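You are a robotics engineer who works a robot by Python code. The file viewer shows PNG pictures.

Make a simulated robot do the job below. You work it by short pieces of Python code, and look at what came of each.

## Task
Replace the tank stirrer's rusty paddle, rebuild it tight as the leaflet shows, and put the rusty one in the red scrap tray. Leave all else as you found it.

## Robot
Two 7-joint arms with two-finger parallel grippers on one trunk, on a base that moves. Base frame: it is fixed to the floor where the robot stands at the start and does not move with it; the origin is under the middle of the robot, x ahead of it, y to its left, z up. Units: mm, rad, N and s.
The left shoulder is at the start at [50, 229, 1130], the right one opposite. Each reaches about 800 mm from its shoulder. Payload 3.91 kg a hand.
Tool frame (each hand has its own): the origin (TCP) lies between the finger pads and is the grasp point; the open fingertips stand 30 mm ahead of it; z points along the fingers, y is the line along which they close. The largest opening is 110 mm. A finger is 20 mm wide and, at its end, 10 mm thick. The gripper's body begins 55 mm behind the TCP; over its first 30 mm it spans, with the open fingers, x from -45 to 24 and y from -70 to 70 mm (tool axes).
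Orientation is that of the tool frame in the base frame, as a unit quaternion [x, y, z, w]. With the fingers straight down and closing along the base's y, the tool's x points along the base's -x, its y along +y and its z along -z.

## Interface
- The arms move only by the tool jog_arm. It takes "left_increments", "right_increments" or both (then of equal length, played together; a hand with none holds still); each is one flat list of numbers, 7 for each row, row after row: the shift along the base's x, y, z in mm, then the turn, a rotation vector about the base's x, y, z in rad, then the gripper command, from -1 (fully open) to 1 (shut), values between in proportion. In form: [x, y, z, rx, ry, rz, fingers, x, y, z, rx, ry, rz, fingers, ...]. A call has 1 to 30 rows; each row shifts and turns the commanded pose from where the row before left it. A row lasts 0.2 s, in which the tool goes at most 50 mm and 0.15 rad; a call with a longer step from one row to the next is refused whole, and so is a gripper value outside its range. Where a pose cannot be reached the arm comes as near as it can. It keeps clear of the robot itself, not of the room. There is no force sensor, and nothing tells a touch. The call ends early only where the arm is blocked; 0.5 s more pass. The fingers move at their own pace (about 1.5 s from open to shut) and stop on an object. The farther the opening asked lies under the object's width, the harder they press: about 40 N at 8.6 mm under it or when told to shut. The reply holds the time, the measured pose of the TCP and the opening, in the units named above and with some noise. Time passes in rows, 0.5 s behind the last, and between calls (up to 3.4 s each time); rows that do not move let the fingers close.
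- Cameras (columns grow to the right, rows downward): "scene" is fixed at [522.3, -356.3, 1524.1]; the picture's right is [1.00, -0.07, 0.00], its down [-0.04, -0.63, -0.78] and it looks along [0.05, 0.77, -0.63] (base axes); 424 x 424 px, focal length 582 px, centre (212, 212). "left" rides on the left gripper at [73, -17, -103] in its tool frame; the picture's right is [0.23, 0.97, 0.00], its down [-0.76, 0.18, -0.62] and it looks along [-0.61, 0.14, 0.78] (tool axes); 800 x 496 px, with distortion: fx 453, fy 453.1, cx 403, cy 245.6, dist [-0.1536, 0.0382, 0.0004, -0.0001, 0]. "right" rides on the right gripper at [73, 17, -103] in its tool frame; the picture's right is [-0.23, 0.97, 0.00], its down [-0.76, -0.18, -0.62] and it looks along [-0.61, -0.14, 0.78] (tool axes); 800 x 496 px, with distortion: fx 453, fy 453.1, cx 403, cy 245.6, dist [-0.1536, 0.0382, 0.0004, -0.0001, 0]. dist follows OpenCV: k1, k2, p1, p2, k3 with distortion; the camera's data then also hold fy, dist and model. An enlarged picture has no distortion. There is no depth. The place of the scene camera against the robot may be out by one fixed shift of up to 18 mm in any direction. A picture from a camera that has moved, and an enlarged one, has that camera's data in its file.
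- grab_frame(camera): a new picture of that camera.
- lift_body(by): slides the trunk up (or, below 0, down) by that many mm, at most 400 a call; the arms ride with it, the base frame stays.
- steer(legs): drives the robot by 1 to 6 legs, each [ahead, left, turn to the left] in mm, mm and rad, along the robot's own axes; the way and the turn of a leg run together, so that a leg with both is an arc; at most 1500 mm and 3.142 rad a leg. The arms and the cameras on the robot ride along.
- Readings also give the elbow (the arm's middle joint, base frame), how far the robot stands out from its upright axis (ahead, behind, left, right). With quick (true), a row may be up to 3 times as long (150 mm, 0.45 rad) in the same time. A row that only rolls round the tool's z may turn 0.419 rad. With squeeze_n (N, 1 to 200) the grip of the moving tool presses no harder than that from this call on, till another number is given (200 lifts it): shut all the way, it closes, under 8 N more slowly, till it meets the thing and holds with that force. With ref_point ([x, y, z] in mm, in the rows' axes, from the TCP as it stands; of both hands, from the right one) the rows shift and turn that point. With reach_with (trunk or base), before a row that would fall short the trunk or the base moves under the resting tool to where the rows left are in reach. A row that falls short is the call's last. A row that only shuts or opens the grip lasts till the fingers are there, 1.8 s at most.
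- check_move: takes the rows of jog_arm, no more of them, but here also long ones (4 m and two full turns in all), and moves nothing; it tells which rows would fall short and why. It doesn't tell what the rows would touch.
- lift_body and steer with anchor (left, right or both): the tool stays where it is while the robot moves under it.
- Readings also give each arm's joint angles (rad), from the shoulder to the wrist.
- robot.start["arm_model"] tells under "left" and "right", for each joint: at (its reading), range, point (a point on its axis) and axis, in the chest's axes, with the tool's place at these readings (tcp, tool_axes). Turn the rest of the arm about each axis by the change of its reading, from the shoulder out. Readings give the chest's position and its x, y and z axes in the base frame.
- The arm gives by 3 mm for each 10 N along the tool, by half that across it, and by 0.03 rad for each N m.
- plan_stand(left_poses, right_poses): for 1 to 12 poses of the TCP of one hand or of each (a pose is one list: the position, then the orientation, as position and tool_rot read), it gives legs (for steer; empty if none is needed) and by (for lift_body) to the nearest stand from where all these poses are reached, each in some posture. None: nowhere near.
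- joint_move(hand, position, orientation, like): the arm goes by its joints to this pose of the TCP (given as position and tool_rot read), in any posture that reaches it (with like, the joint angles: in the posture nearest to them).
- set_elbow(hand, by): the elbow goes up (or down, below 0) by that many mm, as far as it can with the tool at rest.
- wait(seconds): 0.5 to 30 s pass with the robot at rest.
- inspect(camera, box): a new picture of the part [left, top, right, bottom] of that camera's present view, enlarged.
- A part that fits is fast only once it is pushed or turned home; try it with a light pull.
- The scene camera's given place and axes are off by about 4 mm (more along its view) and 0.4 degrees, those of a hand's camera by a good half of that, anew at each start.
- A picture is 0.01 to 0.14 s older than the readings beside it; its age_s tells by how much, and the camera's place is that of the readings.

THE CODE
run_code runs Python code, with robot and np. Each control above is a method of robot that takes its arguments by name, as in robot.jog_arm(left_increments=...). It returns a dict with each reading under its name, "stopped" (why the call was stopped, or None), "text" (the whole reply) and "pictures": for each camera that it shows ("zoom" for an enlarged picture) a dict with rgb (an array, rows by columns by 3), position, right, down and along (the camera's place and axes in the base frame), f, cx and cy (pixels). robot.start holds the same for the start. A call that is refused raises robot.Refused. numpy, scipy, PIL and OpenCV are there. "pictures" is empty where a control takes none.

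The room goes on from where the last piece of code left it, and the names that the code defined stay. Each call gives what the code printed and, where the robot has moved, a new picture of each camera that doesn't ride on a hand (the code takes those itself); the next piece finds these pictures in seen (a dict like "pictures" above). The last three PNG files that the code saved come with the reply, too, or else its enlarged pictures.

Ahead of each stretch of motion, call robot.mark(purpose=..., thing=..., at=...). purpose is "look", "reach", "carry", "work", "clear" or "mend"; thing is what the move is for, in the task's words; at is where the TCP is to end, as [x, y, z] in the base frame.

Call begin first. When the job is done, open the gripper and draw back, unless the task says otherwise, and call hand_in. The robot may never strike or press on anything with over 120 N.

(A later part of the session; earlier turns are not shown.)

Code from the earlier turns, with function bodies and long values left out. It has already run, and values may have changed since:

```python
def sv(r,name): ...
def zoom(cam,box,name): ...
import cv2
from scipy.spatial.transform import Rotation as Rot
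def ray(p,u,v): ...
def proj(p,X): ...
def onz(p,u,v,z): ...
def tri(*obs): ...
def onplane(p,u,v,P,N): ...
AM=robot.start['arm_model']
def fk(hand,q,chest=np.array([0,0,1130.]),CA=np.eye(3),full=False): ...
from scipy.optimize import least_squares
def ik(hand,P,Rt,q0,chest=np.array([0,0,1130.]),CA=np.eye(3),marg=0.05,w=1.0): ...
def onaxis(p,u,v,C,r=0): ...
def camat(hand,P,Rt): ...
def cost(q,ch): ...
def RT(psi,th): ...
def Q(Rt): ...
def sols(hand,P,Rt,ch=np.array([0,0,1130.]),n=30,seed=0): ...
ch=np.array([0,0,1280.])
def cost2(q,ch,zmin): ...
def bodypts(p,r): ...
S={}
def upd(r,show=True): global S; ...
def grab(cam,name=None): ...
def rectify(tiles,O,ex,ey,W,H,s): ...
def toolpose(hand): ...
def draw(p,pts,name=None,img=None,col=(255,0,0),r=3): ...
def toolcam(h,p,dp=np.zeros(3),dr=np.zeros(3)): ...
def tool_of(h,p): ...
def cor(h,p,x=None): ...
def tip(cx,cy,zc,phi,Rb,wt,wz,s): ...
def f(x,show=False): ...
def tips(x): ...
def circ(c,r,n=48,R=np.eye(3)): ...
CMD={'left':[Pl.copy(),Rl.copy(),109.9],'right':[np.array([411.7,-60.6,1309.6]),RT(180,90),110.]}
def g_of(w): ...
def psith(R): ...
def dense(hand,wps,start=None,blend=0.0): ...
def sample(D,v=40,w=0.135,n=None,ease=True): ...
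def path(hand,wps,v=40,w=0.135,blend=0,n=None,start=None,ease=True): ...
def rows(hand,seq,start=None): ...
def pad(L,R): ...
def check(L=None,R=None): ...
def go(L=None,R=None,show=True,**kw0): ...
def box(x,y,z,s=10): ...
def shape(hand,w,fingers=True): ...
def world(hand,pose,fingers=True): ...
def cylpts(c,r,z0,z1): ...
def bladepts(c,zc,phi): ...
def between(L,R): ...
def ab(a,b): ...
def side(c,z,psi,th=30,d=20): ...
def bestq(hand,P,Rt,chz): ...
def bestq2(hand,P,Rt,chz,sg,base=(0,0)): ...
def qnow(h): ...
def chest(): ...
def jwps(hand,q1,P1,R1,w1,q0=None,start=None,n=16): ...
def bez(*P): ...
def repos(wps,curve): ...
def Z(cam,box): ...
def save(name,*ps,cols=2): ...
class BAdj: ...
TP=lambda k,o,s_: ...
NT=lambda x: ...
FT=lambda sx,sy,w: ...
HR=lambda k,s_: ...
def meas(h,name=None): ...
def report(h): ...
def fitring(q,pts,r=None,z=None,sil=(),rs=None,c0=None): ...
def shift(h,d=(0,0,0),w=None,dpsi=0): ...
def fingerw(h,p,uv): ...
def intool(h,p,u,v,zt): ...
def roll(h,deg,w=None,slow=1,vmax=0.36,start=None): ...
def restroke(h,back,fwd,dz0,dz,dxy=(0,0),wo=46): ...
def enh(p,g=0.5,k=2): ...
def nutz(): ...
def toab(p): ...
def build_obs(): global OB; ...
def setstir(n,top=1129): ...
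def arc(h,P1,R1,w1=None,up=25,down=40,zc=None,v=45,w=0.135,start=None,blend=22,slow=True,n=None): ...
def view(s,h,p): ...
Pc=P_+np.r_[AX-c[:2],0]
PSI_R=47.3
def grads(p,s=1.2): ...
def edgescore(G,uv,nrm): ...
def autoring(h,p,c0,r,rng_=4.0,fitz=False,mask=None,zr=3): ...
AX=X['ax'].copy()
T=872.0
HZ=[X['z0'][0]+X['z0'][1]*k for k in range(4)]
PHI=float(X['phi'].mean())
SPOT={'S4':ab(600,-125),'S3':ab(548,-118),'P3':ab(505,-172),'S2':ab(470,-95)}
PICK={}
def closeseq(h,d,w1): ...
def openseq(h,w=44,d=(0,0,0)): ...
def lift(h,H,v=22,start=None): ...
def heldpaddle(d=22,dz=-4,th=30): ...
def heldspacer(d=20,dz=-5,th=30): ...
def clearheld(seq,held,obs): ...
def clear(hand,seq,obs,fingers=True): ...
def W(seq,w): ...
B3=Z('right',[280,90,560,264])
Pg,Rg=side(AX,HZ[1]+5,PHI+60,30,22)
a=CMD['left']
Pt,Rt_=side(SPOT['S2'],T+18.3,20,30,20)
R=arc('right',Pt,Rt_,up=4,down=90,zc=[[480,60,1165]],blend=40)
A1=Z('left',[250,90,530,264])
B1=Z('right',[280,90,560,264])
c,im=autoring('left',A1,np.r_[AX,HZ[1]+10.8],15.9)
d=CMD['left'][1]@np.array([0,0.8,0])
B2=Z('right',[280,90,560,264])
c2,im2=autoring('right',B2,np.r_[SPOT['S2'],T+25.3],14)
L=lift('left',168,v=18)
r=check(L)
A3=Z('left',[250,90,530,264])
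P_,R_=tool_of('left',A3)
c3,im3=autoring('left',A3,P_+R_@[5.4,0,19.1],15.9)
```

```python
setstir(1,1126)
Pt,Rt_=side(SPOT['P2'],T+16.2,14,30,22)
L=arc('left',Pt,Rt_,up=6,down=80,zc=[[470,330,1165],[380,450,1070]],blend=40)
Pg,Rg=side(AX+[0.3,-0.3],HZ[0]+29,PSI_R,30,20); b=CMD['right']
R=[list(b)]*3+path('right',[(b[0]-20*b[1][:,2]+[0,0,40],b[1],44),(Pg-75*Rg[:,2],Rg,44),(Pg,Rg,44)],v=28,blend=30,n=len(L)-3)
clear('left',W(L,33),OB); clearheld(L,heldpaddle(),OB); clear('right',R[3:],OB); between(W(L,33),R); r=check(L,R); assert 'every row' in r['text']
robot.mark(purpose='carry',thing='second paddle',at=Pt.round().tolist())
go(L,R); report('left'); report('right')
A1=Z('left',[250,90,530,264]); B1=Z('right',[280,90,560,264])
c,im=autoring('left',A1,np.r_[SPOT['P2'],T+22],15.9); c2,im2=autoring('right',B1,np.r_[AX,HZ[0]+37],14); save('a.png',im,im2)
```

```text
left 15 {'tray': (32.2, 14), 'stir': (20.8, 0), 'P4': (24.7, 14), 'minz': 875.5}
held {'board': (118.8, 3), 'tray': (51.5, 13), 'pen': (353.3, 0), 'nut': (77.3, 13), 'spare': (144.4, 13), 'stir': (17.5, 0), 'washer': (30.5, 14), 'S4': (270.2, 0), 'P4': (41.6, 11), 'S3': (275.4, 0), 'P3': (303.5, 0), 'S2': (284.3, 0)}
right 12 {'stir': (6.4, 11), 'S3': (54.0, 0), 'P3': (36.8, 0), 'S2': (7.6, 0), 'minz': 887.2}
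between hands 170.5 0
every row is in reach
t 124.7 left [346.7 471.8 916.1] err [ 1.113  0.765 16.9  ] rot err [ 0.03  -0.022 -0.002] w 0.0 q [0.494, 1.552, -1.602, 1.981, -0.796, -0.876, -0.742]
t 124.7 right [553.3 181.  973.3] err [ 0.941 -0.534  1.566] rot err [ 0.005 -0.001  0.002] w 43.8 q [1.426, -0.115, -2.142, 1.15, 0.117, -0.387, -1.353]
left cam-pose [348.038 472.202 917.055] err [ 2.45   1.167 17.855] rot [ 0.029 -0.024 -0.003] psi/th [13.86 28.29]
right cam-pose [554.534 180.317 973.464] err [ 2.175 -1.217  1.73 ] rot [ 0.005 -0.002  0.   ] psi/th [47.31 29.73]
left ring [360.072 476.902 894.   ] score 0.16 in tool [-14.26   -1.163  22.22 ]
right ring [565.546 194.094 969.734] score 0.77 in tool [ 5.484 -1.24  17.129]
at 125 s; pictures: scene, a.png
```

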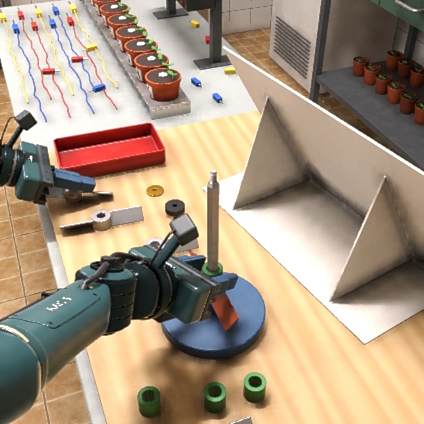

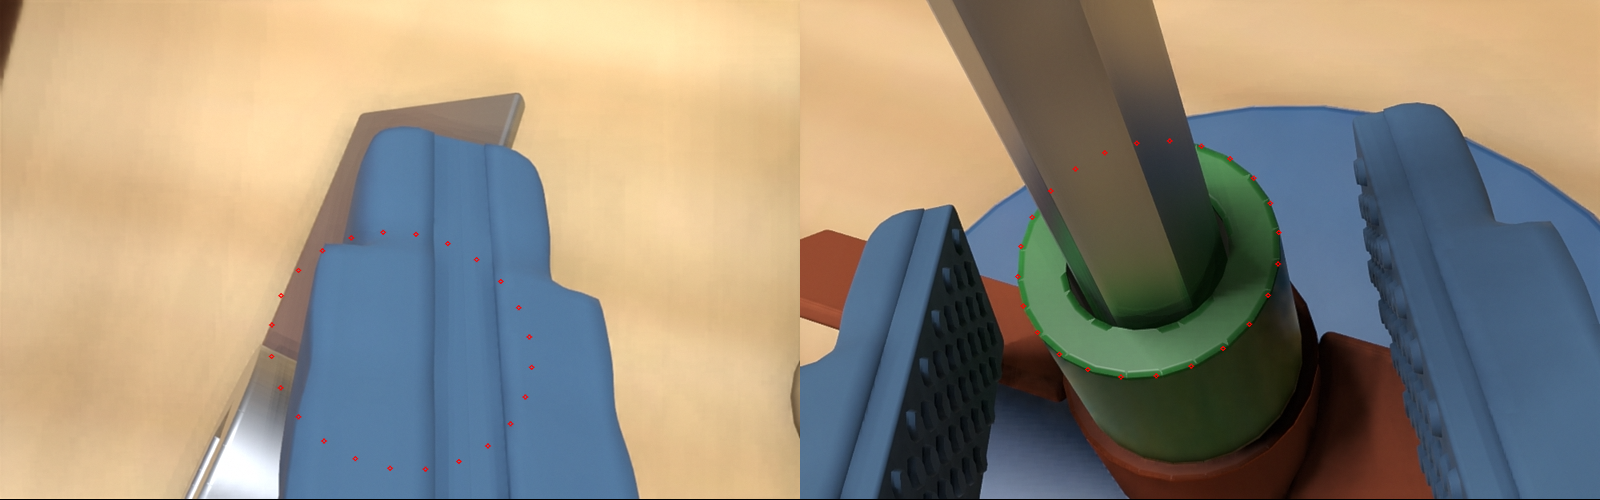

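```python
C1=Z('scene',[20,140,130,250]); C2=Z('scene',[45,100,185,240]); save('a.png',enh(C1,0.8),enh(C2,0.8)); save('b.png',grab('left'),grab('right')); print(S)
```

```text
{'stopped': None, 'time_s': 124.7, 'left_position': [346.7, 471.8, 916.1], 'left_tool_rot': [0.853, 0.098, 0.507, -0.072], 'left_width': 0.0, 'left_joint angles': [0.494, 1.552, -1.602, 1.981, -0.796, -0.876, -0.742], 'left_elbow': [59.9, 539.8, 1254.0], 'right_position': [553.3, 181.0, 973.3], 'right_tool_rot': [0.792, 0.347, 0.459, -0.203], 'right_width': 43.8, 'right_joint angles': [1.426, -0.115, -2.142, 1.15, 0.117, -0.387, -1.353], 'right_elbow': [347.7, -174.4, 1222.2], "left joints allow a turn about the tool's z of": [2.269, -3.665], "right joints allow a turn about the tool's z of": [4.014, -2.443], 'trunk travel left (down, up)': [-500.0, 3.0], 'robot x, y, heading': [-0.2, -1.7, 0.002], 'stands out': [597.0, 295.0, 594.0, 295.0], 'chest position': [-2.2, -3.5, 1280.2], 'chest axes': [[1.0, 0.0, 0.0027], [0.0, 1.0, 0.003], [-0.0027, -0.003, 1.0]]}
at 125 s; pictures: a.png, b.png
```

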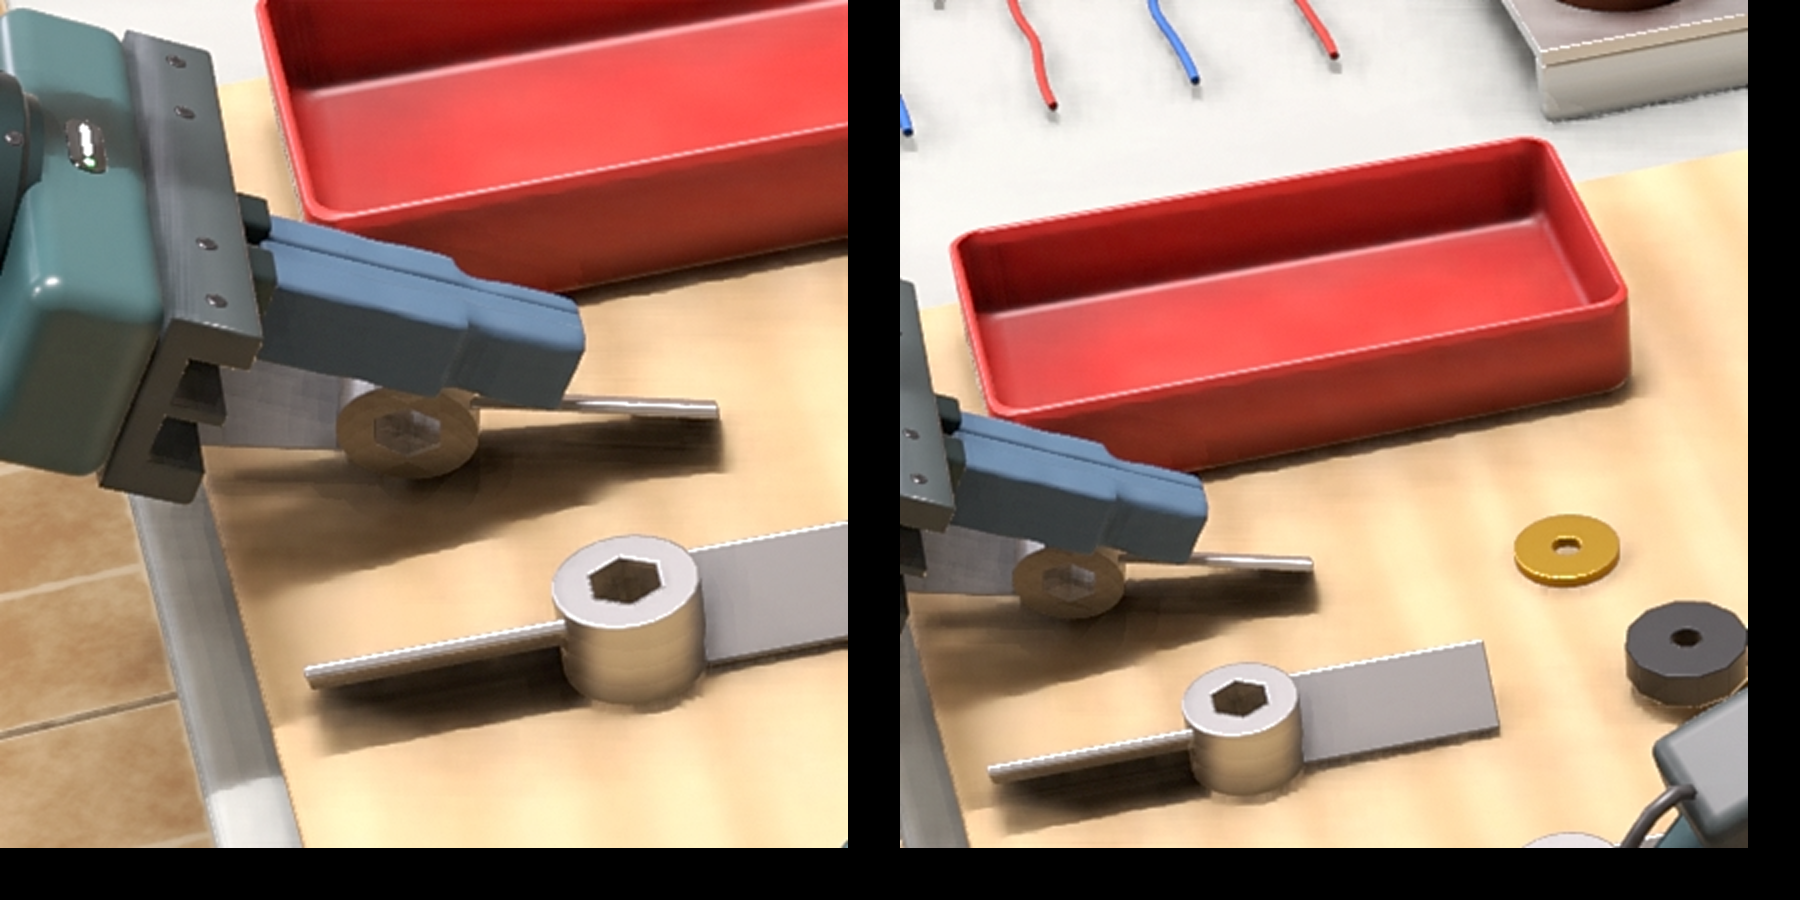

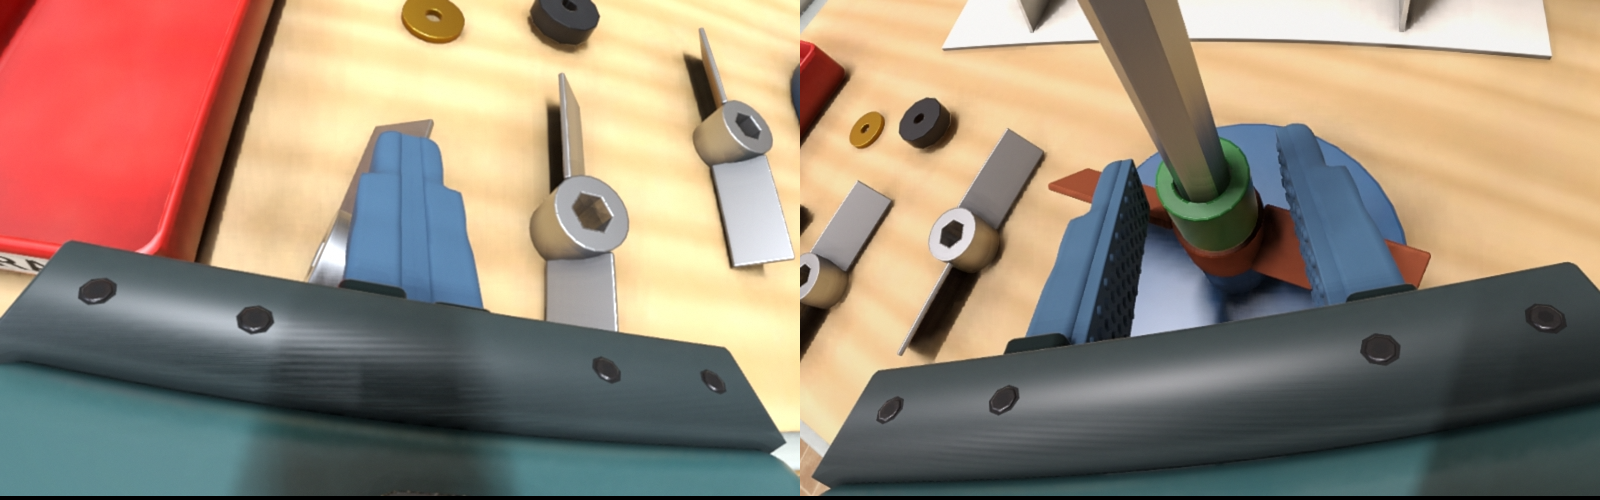

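```python
a=CMD['left']; back=-np.array([a[1][0,2],a[1][1,2],0])/np.hypot(a[1][0,2],a[1][1,2])
L=[[a[0]+[0,0,8],a[1],0],[a[0]+[0,0,16],a[1],0],[a[0]+[0,0,24],a[1],0],[a[0]+[0,0,36],a[1],0],[a[0]+[0,0,54]+back*6,a[1],30],[a[0]+[0,0,72]+back*16,a[1],60],[a[0]+[0,0,86]+back*26,a[1],60],[a[0]+[0,0,92]+back*30,a[1],60]]
r=check(L); assert 'every row' in r['text']
robot.mark(purpose='mend',thing='fallen second paddle',at=L[-1][0].round().tolist())
go(L); report('left')
pm=grab('left'); C1=Z('scene',[30,150,130,250]); A1=Z('left',[250,60,570,300]); save('a.png',enh(C1,0.8)); save('b.png',pm,A1)
```

```text
every row is in reach
t 126.7 left [317.2 464.3 992.1] err [0.721 0.523 0.9  ] rot err [ 0.007  0.005 -0.001] w 60.3 q [0.574, 1.82, -1.628, 2.262, -0.721, -0.819, -0.812]
left cam-pose [316.967 465.923 992.18 ] err [0.489 2.146 0.98 ] rot [ 0.008  0.005 -0.003] psi/th [13.84 30.17]
at 127 s; pictures: scene, a.png, b.png
```

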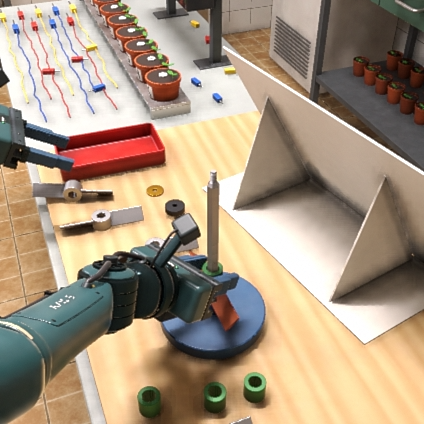

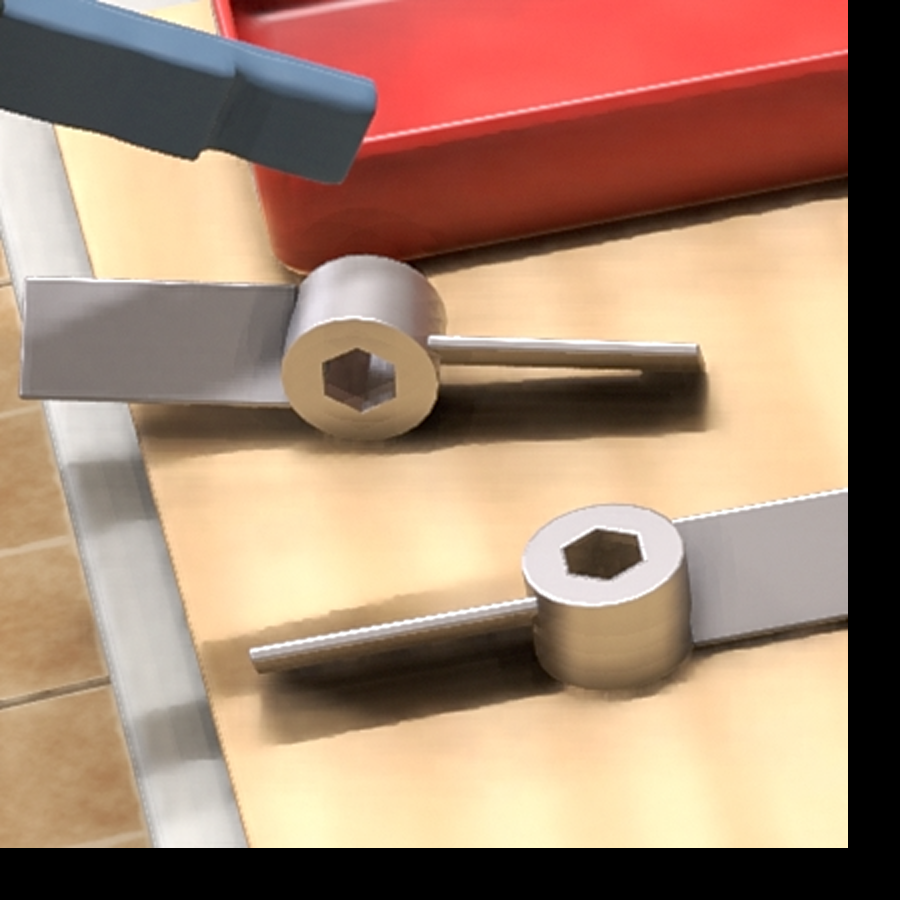

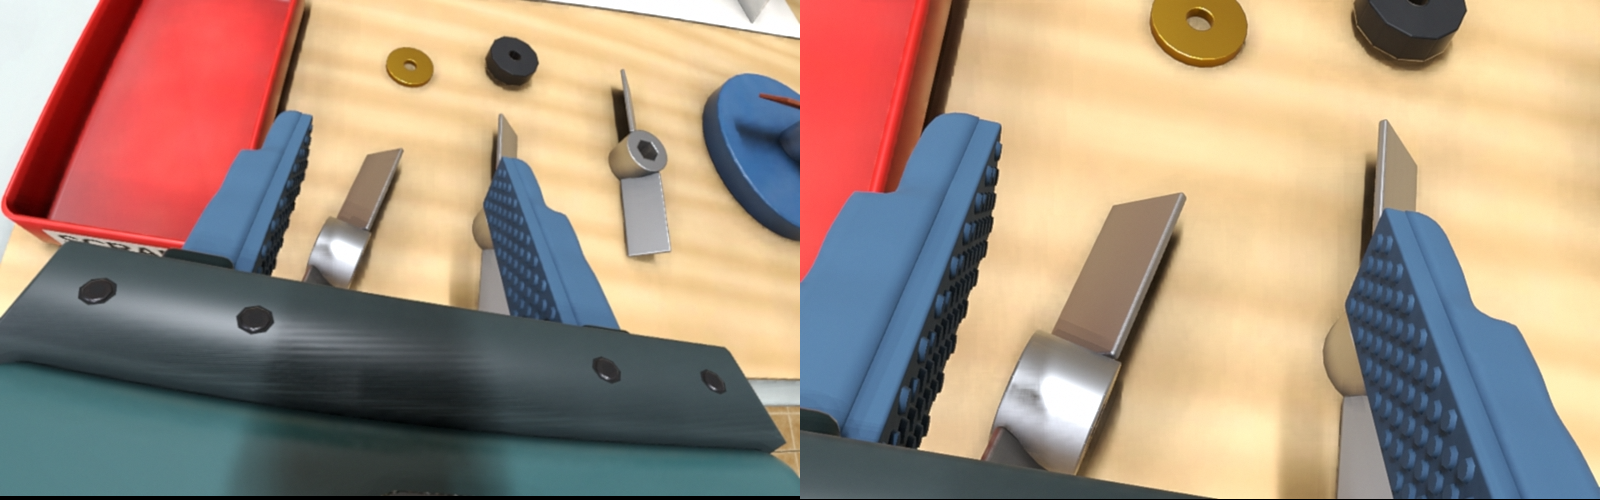

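```python
def ptip(o,s_): return tip(0,0,0,o,69.4,9.0,8.55,s_)
def fitpaddle(obsl,p0,R0):
    def f(x):
        R_=Rot.from_rotvec(x[3:6]).as_matrix()@R0; out=[]
        for q,u,v,pt in obsl:
            Xw=x[:3]+R_@np.array(pt,float); out+=list((proj(q,Xw)[0]-[u,v])*np.linalg.norm(Xw-q['position'])/q['f'])
        return np.array(out)
    s=least_squares(f,np.r_[p0,0,0,0],loss='soft_l1'); print('res',s.fun); return s.x[:3],Rot.from_rotvec(s.x[3:6]).as_matrix()@R0
qs=cor('scene',C1); ql_=cor('left',A1)
R0=np.stack([[1,0,0],[0,0,1],[0,-1,0]],1).astype(float)   # hub axis towards -y
ob=[(qs,13,140,ptip(180,-1)),(qs,11,198,ptip(180,1)),(qs,348.5,173.5,ptip(0,1)),(qs,180,190,(0,0,11)),(ql_,383,196,ptip(0,1)),(ql_,314,207,ptip(0,-1))]
pc,pR=fitpaddle(ob,np.r_[325,465,889],R0); print(pc,pR,toab(pc))
pts=np.vstack([[pc+pR@ptip(o,s_) for o in(0,180) for s_ in(1,-1)],circ(pc+pR@[0,0,11],16,16,pR),circ(pc-pR@[0,0,11],16,16,pR)]); print(pts[:4])
save('a.png',cv2.resize(draw(qs,pts,r=2),None,fx=2,fy=2),draw(ql_,pts))
for u,v in ((48,150),(75,230),(110,400)): print('mat edge',toab(onz(qs,u,v,T)))
for u,v in ((5,130),(35,230),(72,400)): print('table edge',toab(onz(qs,u,v,T-3)))
print('tray',toab(onz(qs,145,135,T)),toab(onz(qs,423,88,T)),onaxis(qs,423,26,onz(qs,423,88,T)))
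```

```text
res [-0.012 -0.321  0.104  0.309 -0.094  0.187 -0.179  0.018 -0.054 -0.293  0.021  0.027]
[334.263 486.311 888.493] [[ 0.996  0.091  0.011]
 [ 0.014 -0.04  -0.999]
 [-0.091  0.995 -0.041]] [466.543 361.018]
[[404.282 478.411 890.817]
 [402.46  496.207 873.602]
 [264.428 477.126 885.473]
 [265.883 493.499 904.079]]
mat edge [417.352 421.894]
mat edge [419.056 360.912]
mat edge [414.234 249.504]
table edge [402.101 448.151]
table edge [403.549 371.04 ]
table edge [400.66  258.357]
tray [458.754 417.595] [582.08  407.911] [432.84  566.524 905.181]
at 127 s; pictures: a.png
```

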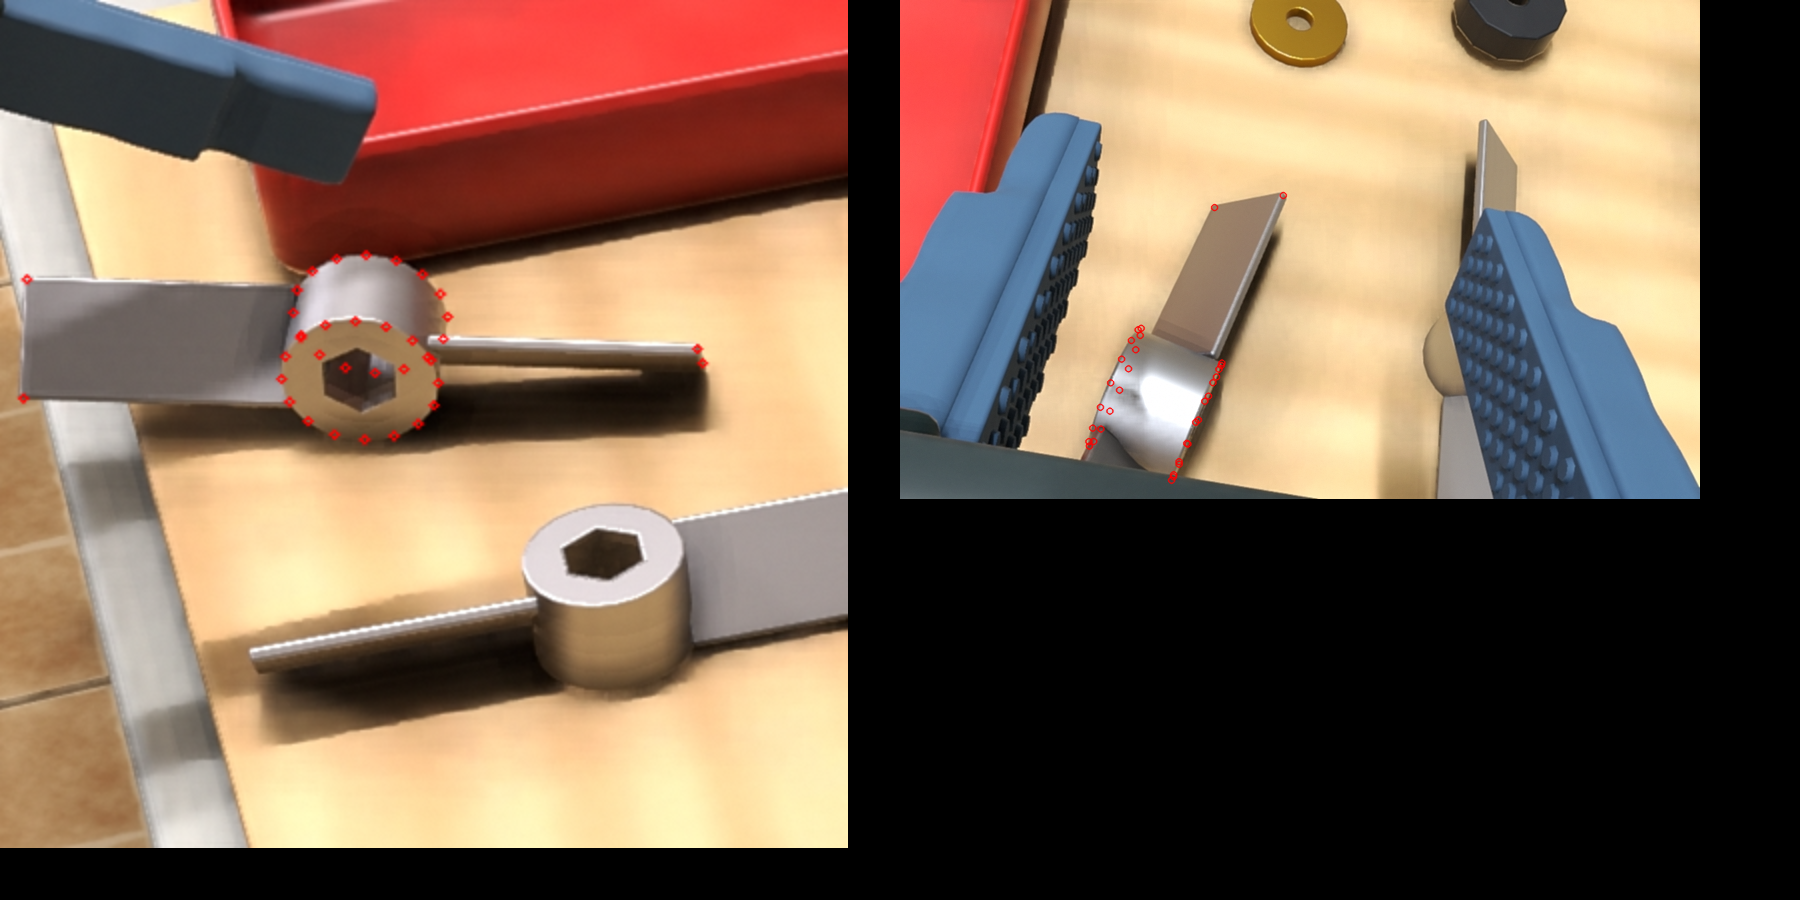

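```python
def jac(hand,q):
    p0,r0=fk(hand,q,ch); J=[]
    for i in range(7):
        dq=np.array(q,float); dq[i]+=1e-4; p,r=fk(hand,dq,ch); J.append(np.r_[(p-p0)/300,Rot.from_matrix(r@r0.T).as_rotvec()]/1e-4)
    return np.array(J).T
def smin(hand,q): return round(float(np.linalg.svd(jac(hand,q))[1][-1]),3)
for q in ([0.494,1.552,-1.602,1.981,-0.796,-0.876,-0.742],[-0.401,1.246,-0.511,2.023,-0.63,-0.791,-1.229],[0.806,0.848,-0.716,2.108,0.557,-1.194,-2.41],qnow('left'),[1.351,0.983,-1.55,1.415,-0.635,0.846,-1.34]): print(smin('left',q))
print(smin('right',qnow('right')))
tr=[np.r_[ab(a_,b_+(459-a_)*0.075),z_] for z_ in np.linspace(T,T+34,5) for a_ in np.linspace(458,657,34) for b_ in (416,517)]+[np.r_[ab(a_,b_+(459-a_)*0.075),z_] for z_ in np.linspace(T,T+34,5) for a_ in (458,657) for b_ in np.linspace(416,517,18)]
OB['tray']=np.array(tr)
OB['table']=np.array([np.r_[ab(a_,b_),T] for a_ in np.arange(400,700,4.) for b_ in np.arange(150,620,4.)])
e_=np.array([0,9,-8.55])/12.41; n_=np.array([0,8.55,9])/12.41; xp=np.array([1.,0,0])
def bladegrasp(beta,sg,r=48,ov=12):
    b=np.radians(beta); z=np.cos(b)*xp-np.sin(b)*e_; y=sg*n_; x=np.cross(y,z)
    deep=12.4-ov   # deepest corner of the finger, along e
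    tipc=-r*xp+(deep+10*abs(np.cos(b)))*e_
    return tipc-30*z,np.stack([x,y,z],1)
def upright(c,psi): 
    ps=np.radians(psi); x=np.array([np.cos(ps),np.sin(ps),0]); z=np.array([0,0,-1.]); return np.r_[c,T+11.5],np.stack([x,np.cross(z,x),z],1)
def allq(hand,P,Rt,n=14,seed=1):
    rg=np.array(AM[hand]['range']); rng=np.random.default_rng(seed); out=[]
    for k in range(n):
        q0=np.array([rng.uniform(-0.8,2),rng.uniform(0.3,1.4),rng.uniform(-2,0.5),1.8,rng.uniform(-2,2),rng.uniform(-1.5,1.5),rng.uniform(-2.5,2.5)]); q,ep,er=ik(hand,P,Rt,q0,ch,w=0.02)
        if ep<1 and er<0.01: out.append(q)
    return out
def marg(hand,q): rg=np.array(AM[hand]['range']); return round(float(np.min(np.minimum(q-rg[:,0],rg[:,1]-q))),2)
uc,uR=upright(ab(497,338),5)
for beta in (45,60,75,90):
  for sg in (1,-1):
    gp,gR=bladegrasp(beta,sg); P0=pc+pR@gp; R0_=pR@gR; P1=uc+uR@gp; R1=uR@gR
    print('beta',beta,'sg',sg,'x',R0_[:,0],'->',R1[:,0]); clear('left',[[P0,R0_,12]],OB); clear('left',[[P1,R1,8]],OB)
    best=[]
    for q in allq('left',P0,R0_,10):
        qq=q; ok=True; sm=smin('left',q); mg=marg('left',q)
        for t in np.linspace(0,1,7)[1:]:
            Rm=Rot.from_rotvec(Rot.from_matrix(R1@R0_.T).as_rotvec()*t).as_matrix()@R0_
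            qq,ep,er=ik('left',P0+(P1-P0)*t+[0,0,40*np.sin(np.pi*t)],Rm,qq,ch,w=0.3); ok&=ep<1; sm=min(sm,smin('left',qq)); mg=min(mg,marg('left',qq))
        if ok: best.append((min(mg/2,sm*1.0),mg,sm,q.round(2),qq.round(2)))
    best.sort(key=lambda t:-t[0])
    for b_ in best[:1]: print('    ',b_[1:])
```

```text
0.309
0.275
0.417
0.269
0.338
0.281
beta 45 sg 1 x [0.746 0.477 0.466] -> [ 0.75  -0.449  0.487]
left 1 {'tray': (32.5, 0), 'table': (11.4, 0), 'minz': 882.0}
left 1 {'tray': (58.3, 0), 'P4': (32.3, 0), 'table': (2.5, 0), 'minz': 857.4}
     (0.18, 0.376, array([-0.39,  0.37,  0.98,  1.62,  1.46, -1.55,  2.67]), array([-0.47, -0.22,  0.55,  2.13, -0.15, -0.57,  2.42]))
beta 45 sg -1 x [-0.746 -0.477 -0.466] -> [-0.75   0.449 -0.487]
left 1 {'tray': (32.4, 0), 'table': (11.4, 0), 'minz': 883.3}
left 1 {'tray': (58.3, 0), 'P4': (32.3, 0), 'table': (2.5, 0), 'minz': 864.8}
     (0.09, 0.239, array([-0.91,  0.79,  0.66,  1.62,  2.1 , -0.94, -0.6 ]), array([-0.64,  0.15,  0.3 ,  2.13, -0.47, -0.71, -0.05]))
beta 60 sg 1 x [0.892 0.342 0.296] -> [ 0.895 -0.286  0.344]
left 1 {'tray': (25.4, 0), 'table': (11.4, 0), 'minz': 883.4}
left 1 {'tray': (58.3, 0), 'P4': (29.0, 0), 'table': (2.1, 0), 'minz': 871.7}
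     (0.05, 0.391, array([-0.27,  0.49,  0.92,  1.52,  1.33, -1.79,  2.73]), array([-0.46,  0.08,  0.27,  2.14, -0.52, -1.09,  2.95]))
beta 60 sg -1 x [-0.892 -0.342 -0.296] -> [-0.895  0.286 -0.344]
left 1 {'tray': (17.7, 0), 'table': (11.4, 0), 'minz': 883.4}
left 1 {'tray': (58.3, 0), 'P4': (28.9, 0), 'table': (2.1, 0), 'minz': 873.6}
     (0.27, 0.177, array([-0.06,  1.73, -1.08,  1.52,  0.22,  0.8 ,  1.83]), array([-0.06,  1.25, -0.84,  2.14, -0.13, -1.54,  1.01]))
beta 75 sg 1 x [0.978 0.185 0.107] -> [ 0.979 -0.103  0.178]
left 1 {'tray': (9.3, 0), 'table': (11.6, 0), 'minz': 883.5}
left 1 {'tray': (58.3, 0), 'P4': (21.7, 0), 'table': (2.4, 0), 'minz': 873.6}
     (0.05, 0.236, array([ 0.6 ,  1.62, -1.46,  1.39, -0.4 ,  1.01, -0.81]), array([ 0.81,  1.24, -1.65,  2.07, -2.81,  1.67,  1.14]))
beta 75 sg -1 x [-0.978 -0.185 -0.107] -> [-0.979  0.103 -0.178]
left 1 {'tray': (9.4, 0), 'table': (11.6, 0), 'minz': 883.5}
left 1 {'tray': (58.3, 0), 'P4': (21.9, 0), 'table': (2.4, 0), 'minz': 873.6}
     (0.14, 0.252, array([ 0.76,  1.62, -1.61,  1.39,  2.72, -1.01, -0.8 ]), array([ 0.65,  1.24, -1.46,  2.07,  0.29, -1.69,  1.09]))
beta 90 sg 1 x [ 0.996  0.014 -0.091] -> [0.997 0.087 0.   ]
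left 1 {'tray': (5.1, 0), 'table': (10.0, 0), 'minz': 881.7}
left 1 {'tray': (58.3, 0), 'spare': (53.6, 0), 'P4': (18.2, 0), 'table': (1.8, 0), 'minz': 873.6}
     (0.26, 0.321, array([ 1.  ,  1.48, -1.74,  1.22, -0.65,  1.29, -0.63]), array([ 1.01,  1.14, -1.75,  1.91, -2.47,  1.75,  1.1 ]))
beta 90 sg -1 x [-0.996 -0.014  0.091] -> [-0.997 -0.087 -0.   ]
left 1 {'tray': (5.1, 0), 'table': (10.0, 0), 'minz': 881.7}
left 1 {'tray': (58.3, 0), 'spare': (53.2, 0), 'P4': (18.2, 0), 'table': (1.8, 0), 'minz': 873.6}
     (0.21, 0.334, array([ 0.75,  1.48, -1.47,  1.22,  2.46, -1.3 , -0.62]), array([ 0.8 ,  1.14, -1.5 ,  1.91,  0.59, -1.8 ,  1.03]))
at 127 s; pictures: none, as the robot has not moved
```

```python
def track(hand,q,seq,w=0.3):
    qs=[]; 
    for p in seq:
        q,ep,er=ik(hand,p[0],p[1],q,ch,w=w); qs.append(q)
        if ep>1: return None
    return np.array(qs)
for psi in (-12,-25):
 uc,uR=upright(ab(492,345),psi)
 for beta in (50,60,68):
    gp,gR=bladegrasp(beta,1); P0=pc+pR@gp; R0_=pR@gR; P1=uc+uR@gp; R1=uR@gR
    print('psi',psi,'beta',beta); clear('left',[[P0,R0_,12]],OB); clear('left',[[P1,R1,8]],OB)
    seq=[[P0+(P1-P0)*t+[0,0,40*np.sin(np.pi*t)],Rot.from_rotvec(Rot.from_matrix(R1@R0_.T).as_rotvec()*t).as_matrix()@R0_] for t in np.linspace(0,1,9)]
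    for q0 in ([0.5,1.7,-1.6,1.6,-0.5,0.7,-0.8],[0.9,1.7,-1.9,1.6,-0.3,0.7,-1.0],[0.0,1.6,-1.1,1.6,-0.3,0.7,-1.0],[-0.4,1.0,0,1.6,-1.5,1.0,-0.8]):
        qs=track('left',np.array(q0),seq)
        if qs is not None: print('    ',min(marg('left',q) for q in qs),min(smin('left',q) for q in qs),qs[0].round(2),qs[4].round(2),qs[-1].round(2))
```

```text
psi -12 beta 50
left 1 {'tray': (32.0, 0), 'table': (11.4, 0), 'minz': 883.3}
left 1 {'tray': (36.8, 0), 'P4': (56.4, 0), 'table': (2.9, 0), 'minz': 862.4}
     0.26 0.153 [ 0.77  1.74 -1.86  1.59  0.33  0.71 -1.48] [ 1.04  1.94 -1.94  2.1   0.   -0.16 -1.79] [ 1.07  1.53 -2.3   2.11 -0.6  -1.16 -1.73]
     0.33 0.148 [ 1.1   1.77 -2.13  1.59  0.19  0.69 -1.38] [ 0.95  1.93 -1.87  2.1  -0.21 -0.16 -1.56] [ 0.86  1.53 -2.09  2.11 -0.6  -1.16 -1.74]
     0.05 0.121 [ 0.18  1.73 -1.38  1.59  0.53  0.75 -1.62] [ 1.21  1.97 -2.05  2.1   0.39 -0.17 -2.22] [ 1.27  1.52 -2.52  2.11 -0.59 -1.17 -1.72]
     0.05 0.282 [-0.8   0.76  0.69  1.59 -1.2   1.11 -0.5 ] [-0.96  0.67  0.74  2.1  -2.03  0.8  -0.31] [-0.59  0.01  0.6   2.11 -2.81  0.59 -1.03]
psi -12 beta 60
left 1 {'tray': (25.4, 0), 'table': (11.4, 0), 'minz': 883.4}
left 1 {'tray': (36.5, 0), 'P4': (53.3, 0), 'table': (2.9, 0), 'minz': 871.7}
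     0.3 0.146 [ 0.66  1.71 -1.67  1.52  0.    0.78 -1.16] [-0.02  1.98 -1.05  2.1  -0.31 -0.2  -1.16] [-0.26  1.48 -0.82  2.15 -0.32 -1.21 -2.01]
     0.3 0.124 [ 0.97  1.72 -1.93  1.52 -0.09  0.79 -1.1 ] [-0.11  2.   -0.99  2.1  -0.49 -0.21 -0.95] [-0.47  1.46 -0.6   2.15 -0.33 -1.2  -2.04]
     0.3 0.159 [ 0.12  1.72 -1.22  1.52  0.16  0.79 -1.27] [ 0.14  1.95 -1.16  2.1   0.01 -0.19 -1.52] [ 0.04  1.5  -1.14  2.15 -0.32 -1.22 -1.98]
psi -12 beta 68
left 1 {'tray': (15.4, 0), 'table': (11.5, 0), 'minz': 883.5}
left 1 {'tray': (36.4, 0), 'P4': (41.9, 0), 'table': (2.4, 0), 'minz': 873.6}
psi -25 beta 50
left 1 {'tray': (32.0, 0), 'table': (11.4, 0), 'minz': 883.3}
left 1 {'tray': (26.6, 0), 'table': (2.2, 0), 'minz': 862.4}
     0.05 0.168 [ 0.77  1.74 -1.86  1.59  0.33  0.71 -1.48] [ 1.14  1.96 -2.02  2.02  0.06  0.01 -1.97] [ 1.3   1.66 -2.52  2.01 -0.9  -0.86 -1.68]
     0.05 0.166 [ 1.1   1.77 -2.13  1.59  0.19  0.69 -1.38] [ 1.14  1.96 -2.02  2.02 -0.22  0.01 -1.69] [ 1.3   1.66 -2.52  2.01 -0.9  -0.86 -1.68]
     0.05 0.137 [ 0.18  1.73 -1.38  1.59  0.53  0.75 -1.62] [ 1.12  1.96 -2.01  2.02  0.62  0.01 -2.52] [ 1.3   1.66 -2.52  2.01 -0.9  -0.86 -1.68]
     0.19 0.252 [-0.8   0.76  0.69  1.59 -1.2   1.11 -0.5 ] [-0.96  0.68  0.77  2.02 -1.8   0.78 -0.59] [-0.82  0.41  0.51  2.01 -2.58  0.37 -0.92]
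psi -25 beta 60
left 1 {'tray': (25.4, 0), 'table': (11.4, 0), 'minz': 883.4}
left 1 {'tray': (26.0, 0), 'table': (2.5, 0), 'minz': 871.7}
     0.37 0.134 [ 0.66  1.71 -1.67  1.52  0.    0.78 -1.16] [ 0.3   1.93 -1.31  2.04 -0.4  -0.06 -1.26] [ 0.07  1.61 -1.25  2.09 -0.55 -0.98 -1.88]
     0.37 0.121 [ 0.97  1.72 -1.93  1.52 -0.09  0.79 -1.1 ] [ 0.25  1.93 -1.27  2.04 -0.62 -0.07 -1.04] [-0.09  1.61 -1.09  2.09 -0.55 -0.98 -1.87]
     0.37 0.143 [ 0.12  1.72 -1.22  1.52  0.16  0.79 -1.27] [ 0.37  1.92 -1.35  2.04 -0.02 -0.06 -1.66] [ 0.36  1.6  -1.53  2.09 -0.55 -0.97 -1.89]
     0.05 0.301 [-0.76  0.89  0.62  1.52 -1.21  1.23 -0.44] [-0.97  0.8   0.76  2.04 -1.94  0.92 -0.36] [-0.66  0.22  0.55  2.09 -2.81  0.66 -0.93]
psi -25 beta 68
left 1 {'tray': (15.4, 0), 'table': (11.5, 0), 'minz': 883.5}
left 1 {'tray': (25.6, 0), 'table': (2.3, 0), 'minz': 873.6}
     0.05 0.011 [ 0.07  1.68 -1.08  1.46 -0.12  0.88 -1.03] [-0.22  2.04 -0.88  2.04 -0.35 -0.07 -1.12] [-1.1   1.59 -0.    2.13 -0.3  -1.07 -2.06]
at 127 s; pictures: none, as the robot has not moved
```

```python
gp,gR=bladegrasp(60,1); P0=pc+pR@gp; R0_=pR@gR; Ppre=P0-28*R0_[:,2]
OB['P2']=pc+np.vstack([cylpts([0,0],16,-11,11),bladepts([0,0],0,0)])@pR.T
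qL,ep,er=ik('left',Ppre,R0_,np.array([0.4,1.75,-1.45,1.55,0.0,0.79,-1.2]),ch,w=0.1); print(qL,ep)
wp=jwps('left',qL,Ppre,R0_,22)
L=path('left',repos(wp,bez(CMD['left'][0],Ppre-60*R0_[:,2]+[0,0,10],Ppre)),v=30,w=0.12)
clear('left',L,OB); r=check(L); assert 'every row' in r['text']
robot.mark(purpose='mend',thing='fallen second paddle',at=P0.round().tolist())
go(L); report('left')
A1=Z('left',[250,0,570,220]); C1=Z('scene',[0,140,110,250])
pts=np.vstack([[pc+pR@ptip(o,s_) for o in(0,180) for s_ in(1,-1)],circ(pc+pR@[0,0,11],16,16,pR),circ(pc-pR@[0,0,11],16,16,pR)])
save('a.png',draw(cor('left',A1),pts),draw(cor('scene',C1),pts,r=2))
```

```text
[ 0.417  1.767 -1.478  1.521  0.083  0.846 -1.219] 4.96503455438585e-06
left 12 {'tray': (29.8, 11), 'table': (27.7, 11), 'P2': (16.0, 11), 'minz': 899.6}
every row is in reach
t 129.4 left [262.7 522.5 938.6] err [1.851 0.599 1.432] rot err [ 0.005 -0.002 -0.004] w 22.8 q [0.744, 1.766, -1.726, 1.518, -0.047, 0.843, -1.133]
left cam-pose [264.072 523.501 937.532] err [3.223 1.6   0.364] rot [ 0.004 -0.004 -0.005] psi/th [ 4.86 66.58]
at 129 s; pictures: scene, a.png
```

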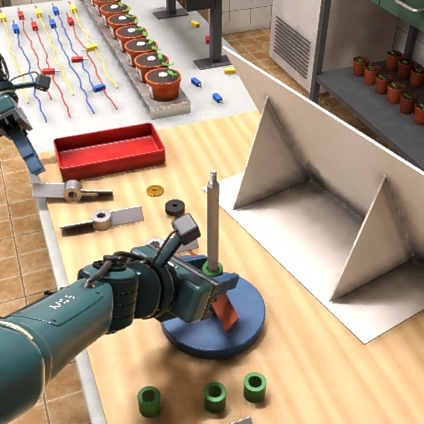

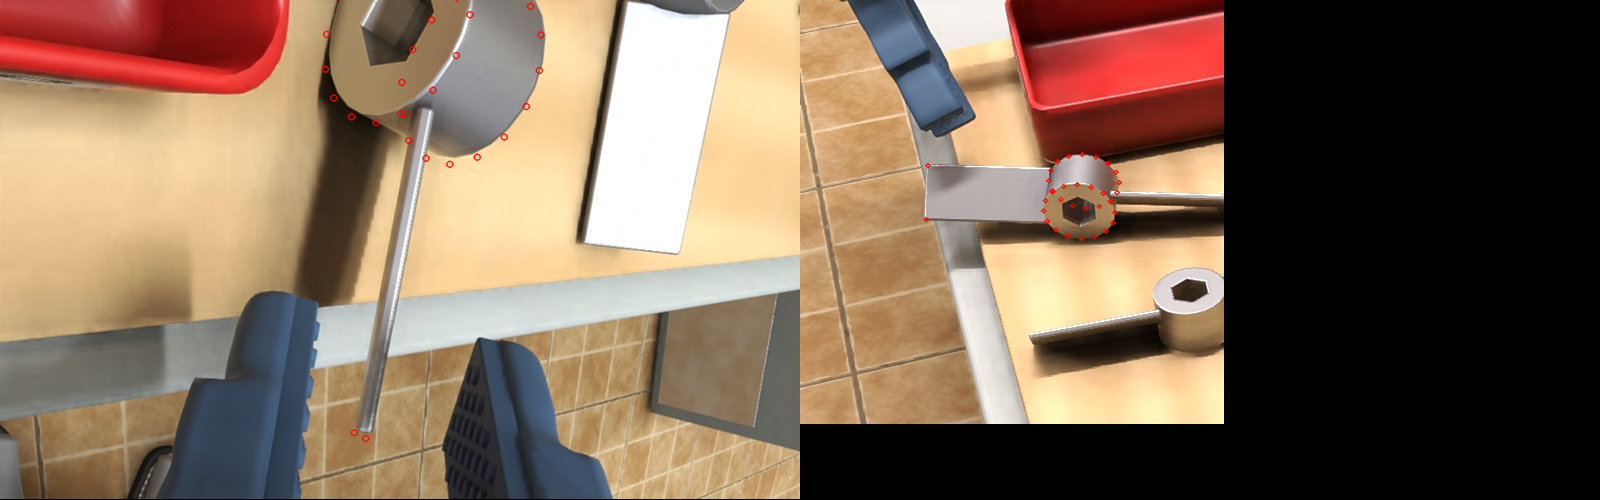

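```python
P_,R_=tool_of('left',A1)
for o in (0,180):
    for s_ in (1,-1): Xw=pc+pR@ptip(o,s_); print(o,s_,R_.T@(Xw-P_),proj(cor('left',A1),Xw)[0])
A2=Z('left',[330,20,470,200]); A3=Z('left',[350,0,490,87]); pm2=grab('left'); save('a.png',enh(A2,0.8,2),enh(A3,0.8,1),pm2)
print(R_.T@(cor('left',A1)['position']-P_))
```

```text
0 1 [ 95.885  12.531 120.513] [ 583.953 -359.14 ]
0 -1 [ 95.061 -12.257 121.64 ] [ 441.552 -398.378]
180 1 [-30.952   1.035  62.464] [353.937 432.297]
180 -1 [-18.545   0.919  40.959] [365.287 438.057]
[  69.635  -16.737 -102.5  ]
at 129 s; pictures: none, as the robot has not moved
```

```python
A2=Z('left',[330,120,470,207]); A3=Z('left',[350,0,490,87])
pts2=[pc+pR@(ptip(180,s_)+t_*n_) for s_ in (1,-1) for t_ in (-1.25,1.25)]+[pc+pR@(np.array([-13,9,-8.55])+t_*n_) for t_ in (-1.25,1.25)]
save('b.png',draw(cor('left',A2),pts2),draw(cor('left',A3),np.vstack([pts2,pts])))
```

```text
at 129 s; pictures: b.png
```

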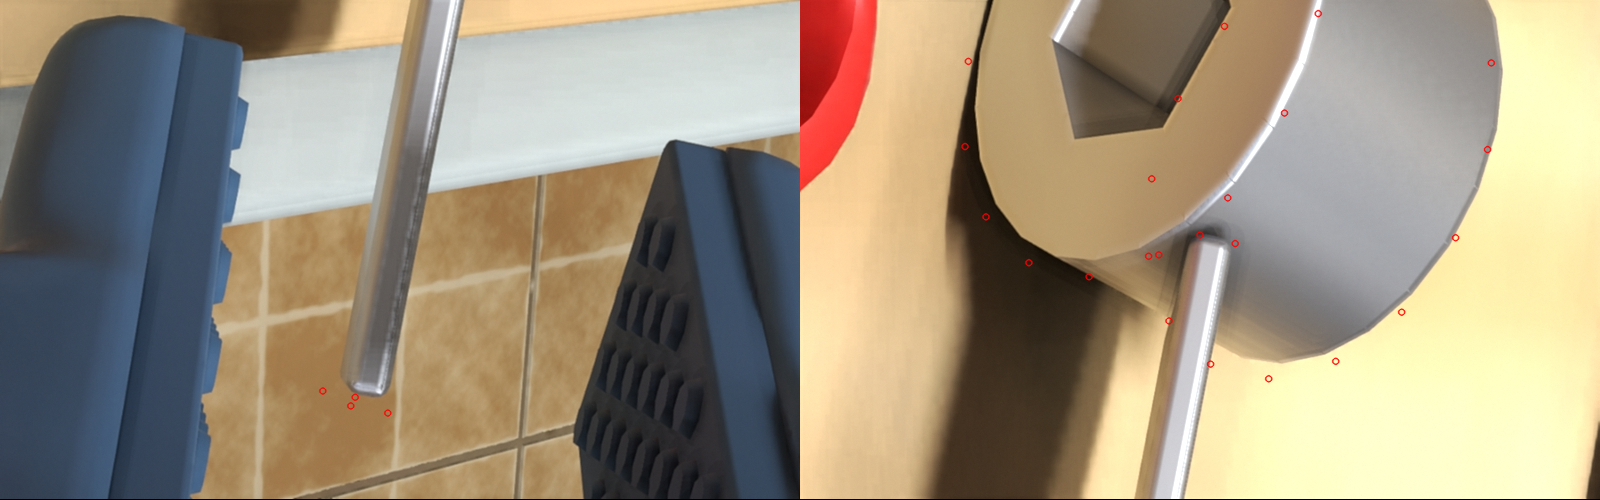

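```python
def ptip(o,s_): return tip(0,0,0,o,69.4,8.8,8.8,s_)
e_=np.array([0,1,-1])/2**.5; n_=np.array([0,1,1])/2**.5
q2=cor('left',A2); q3=cor('left',A3)
ob2=ob[:4]+[(ql_,383,196,ptip(0,1)),(ql_,314,207,ptip(0,-1)),(q2,369,390,ptip(180,-1)),(q2,360,382,ptip(180,1)),(q3,411,243,(-13.4,8.8,-8.8))]*1
ob2[:3]=[(qs,13,140,ptip(180,-1)),(qs,11,198,ptip(180,1)),(qs,348.5,173.5,ptip(0,1))]
pc,pR=fitpaddle(ob2,pc,pR); print(pc,pR)
zz=pR[:,2].copy(); zz[2]=0; zz/=np.linalg.norm(zz); xx=pR[:,0]-zz*(zz@pR[:,0]); xx/=np.linalg.norm(xx); pR=np.stack([xx,np.cross(zz,xx),zz],1)
gp,gR=bladegrasp(60,1,ov=13); P0=pc+pR@gp; R0_=pR@gR
err=P_-CMD['left'][0]; print(err, 'rot change',Rot.from_matrix(R0_@CMD['left'][1].T).as_rotvec())
Pc=P0-0.7*err
L=path('left',[(Pc-10*R0_[:,2],R0_,16),(Pc,R0_,13)],v=9)
robot.mark(purpose='mend',thing='fallen second paddle',at=Pc.round().tolist())
go(L); P_,R_,_=report('left')
A2=Z('left',[330,120,470,207]); A1=Z('left',[270,40,550,270]); C1=Z('scene',[0,140,110,250])
pts=np.vstack([[pc+pR@ptip(o,s_) for o in(0,180) for s_ in(1,-1)],circ(pc+pR@[0,0,11],16,16,pR),circ(pc-pR@[0,0,11],16,16,pR)])
save('b.png',draw(cor('left',A1),pts),A2,draw(cor('scene',C1),pts,r=2))
```

```text
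Traceback (most recent call last):
  File "code77", line 7, in <module>
    pc,pR=fitpaddle(ob2,pc,pR); print(pc,pR)
          ~~~~~~~~~^^^^^^^^^^^
  File "code71", line 9, in fitpaddle
    s=least_squares(f,np.r_[p0,0,0,0],loss='soft_l1'); print('res',s.fun); return s.x[:3],Rot.from_rotvec(s.x[3:6]).as_matrix()@R0
  File "code71", line 7, in f
    Xw=x[:3]+R_@np.array(pt,float); out+=list((proj(q,Xw)[0]-[u,v])*np.linalg.norm(Xw-q['position'])/q['f'])
                                               ~~~~^^^^^^
  File "code3", line 14, in proj
    X=np.atleast_2d(np.array(X,float))-p['position']
                                       ~^^^^^^^^^^^^
TypeError: 'NoneType' object is not subscriptable
at 129 s; pictures: none, as the robot has not moved
```

```python
qsc=ob[0][0]
ob2[:3]=[(qsc,13,140,ptip(180,-1)),(qsc,11,198,ptip(180,1)),(qsc,348.5,173.5,ptip(0,1))]
pc,pR=fitpaddle(ob2,pc,pR); print(pc,pR)
zz=pR[:,2].copy(); zz[2]=0; zz/=np.linalg.norm(zz); xx=pR[:,0]-zz*(zz@pR[:,0]); xx/=np.linalg.norm(xx); pR=np.stack([xx,np.cross(zz,xx),zz],1)
gp,gR=bladegrasp(60,1,ov=13); P0=pc+pR@gp; R0_=pR@gR
err=P_-CMD['left'][0]; print(err, 'rot change',Rot.from_matrix(R0_@CMD['left'][1].T).as_rotvec())
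Pc=P0-0.7*err
L=path('left',[(Pc-10*R0_[:,2],R0_,16),(Pc,R0_,13)],v=9)
robot.mark(purpose='mend',thing='fallen second paddle',at=Pc.round().tolist())
go(L); P_,R_,_=report('left')
A2=Z('left',[330,120,470,207]); A1=Z('left',[270,40,550,270]); C1=Z('scene',[0,140,110,250])
pts=np.vstack([[pc+pR@ptip(o,s_) for o in(0,180) for s_ in(1,-1)],circ(pc+pR@[0,0,11],16,16,pR),circ(pc-pR@[0,0,11],16,16,pR)])
save('b.png',draw(cor('left',A1),pts),A2,draw(cor('scene',C1),pts,r=2))
for o in (0,180):
    for s_ in (1,-1): print(o,s_,R_.T@(pc+pR@ptip(o,s_)-P_))
```

```text
res [ 0.291 -0.176  0.133  0.378  0.271  0.291  0.106 -0.119 -0.003 -0.48   0.086  0.077 -0.003  0.978 -0.208  0.871  0.022 -0.234]
[334.551 486.008 888.53 ] [[ 0.995  0.095  0.018]
 [ 0.019 -0.007 -1.   ]
 [-0.095  0.995 -0.009]]
[3.223 1.6   0.364] rot change [-0.066  0.003  0.01 ]
t 130.8 left [271.6 505.7 914.5] err [ 0.366  0.424 -1.124] rot err [ 0.    -0.001 -0.003] w 13.0 q [0.74, 1.677, -1.77, 1.468, 0.044, 0.859, -1.175]
left cam-pose [272.001 506.196 914.307] err [ 0.767  0.92  -1.317] rot [ 0.002 -0.004 -0.004] psi/th [ 6.   67.33]
0 1 [101.337  12.918  92.068]
0 -1 [101.197 -11.972  92.057]
180 1 [-25.138   1.211  33.399]
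180 -1 [-12.686   1.15   11.847]
at 131 s; pictures: scene, b.png
```

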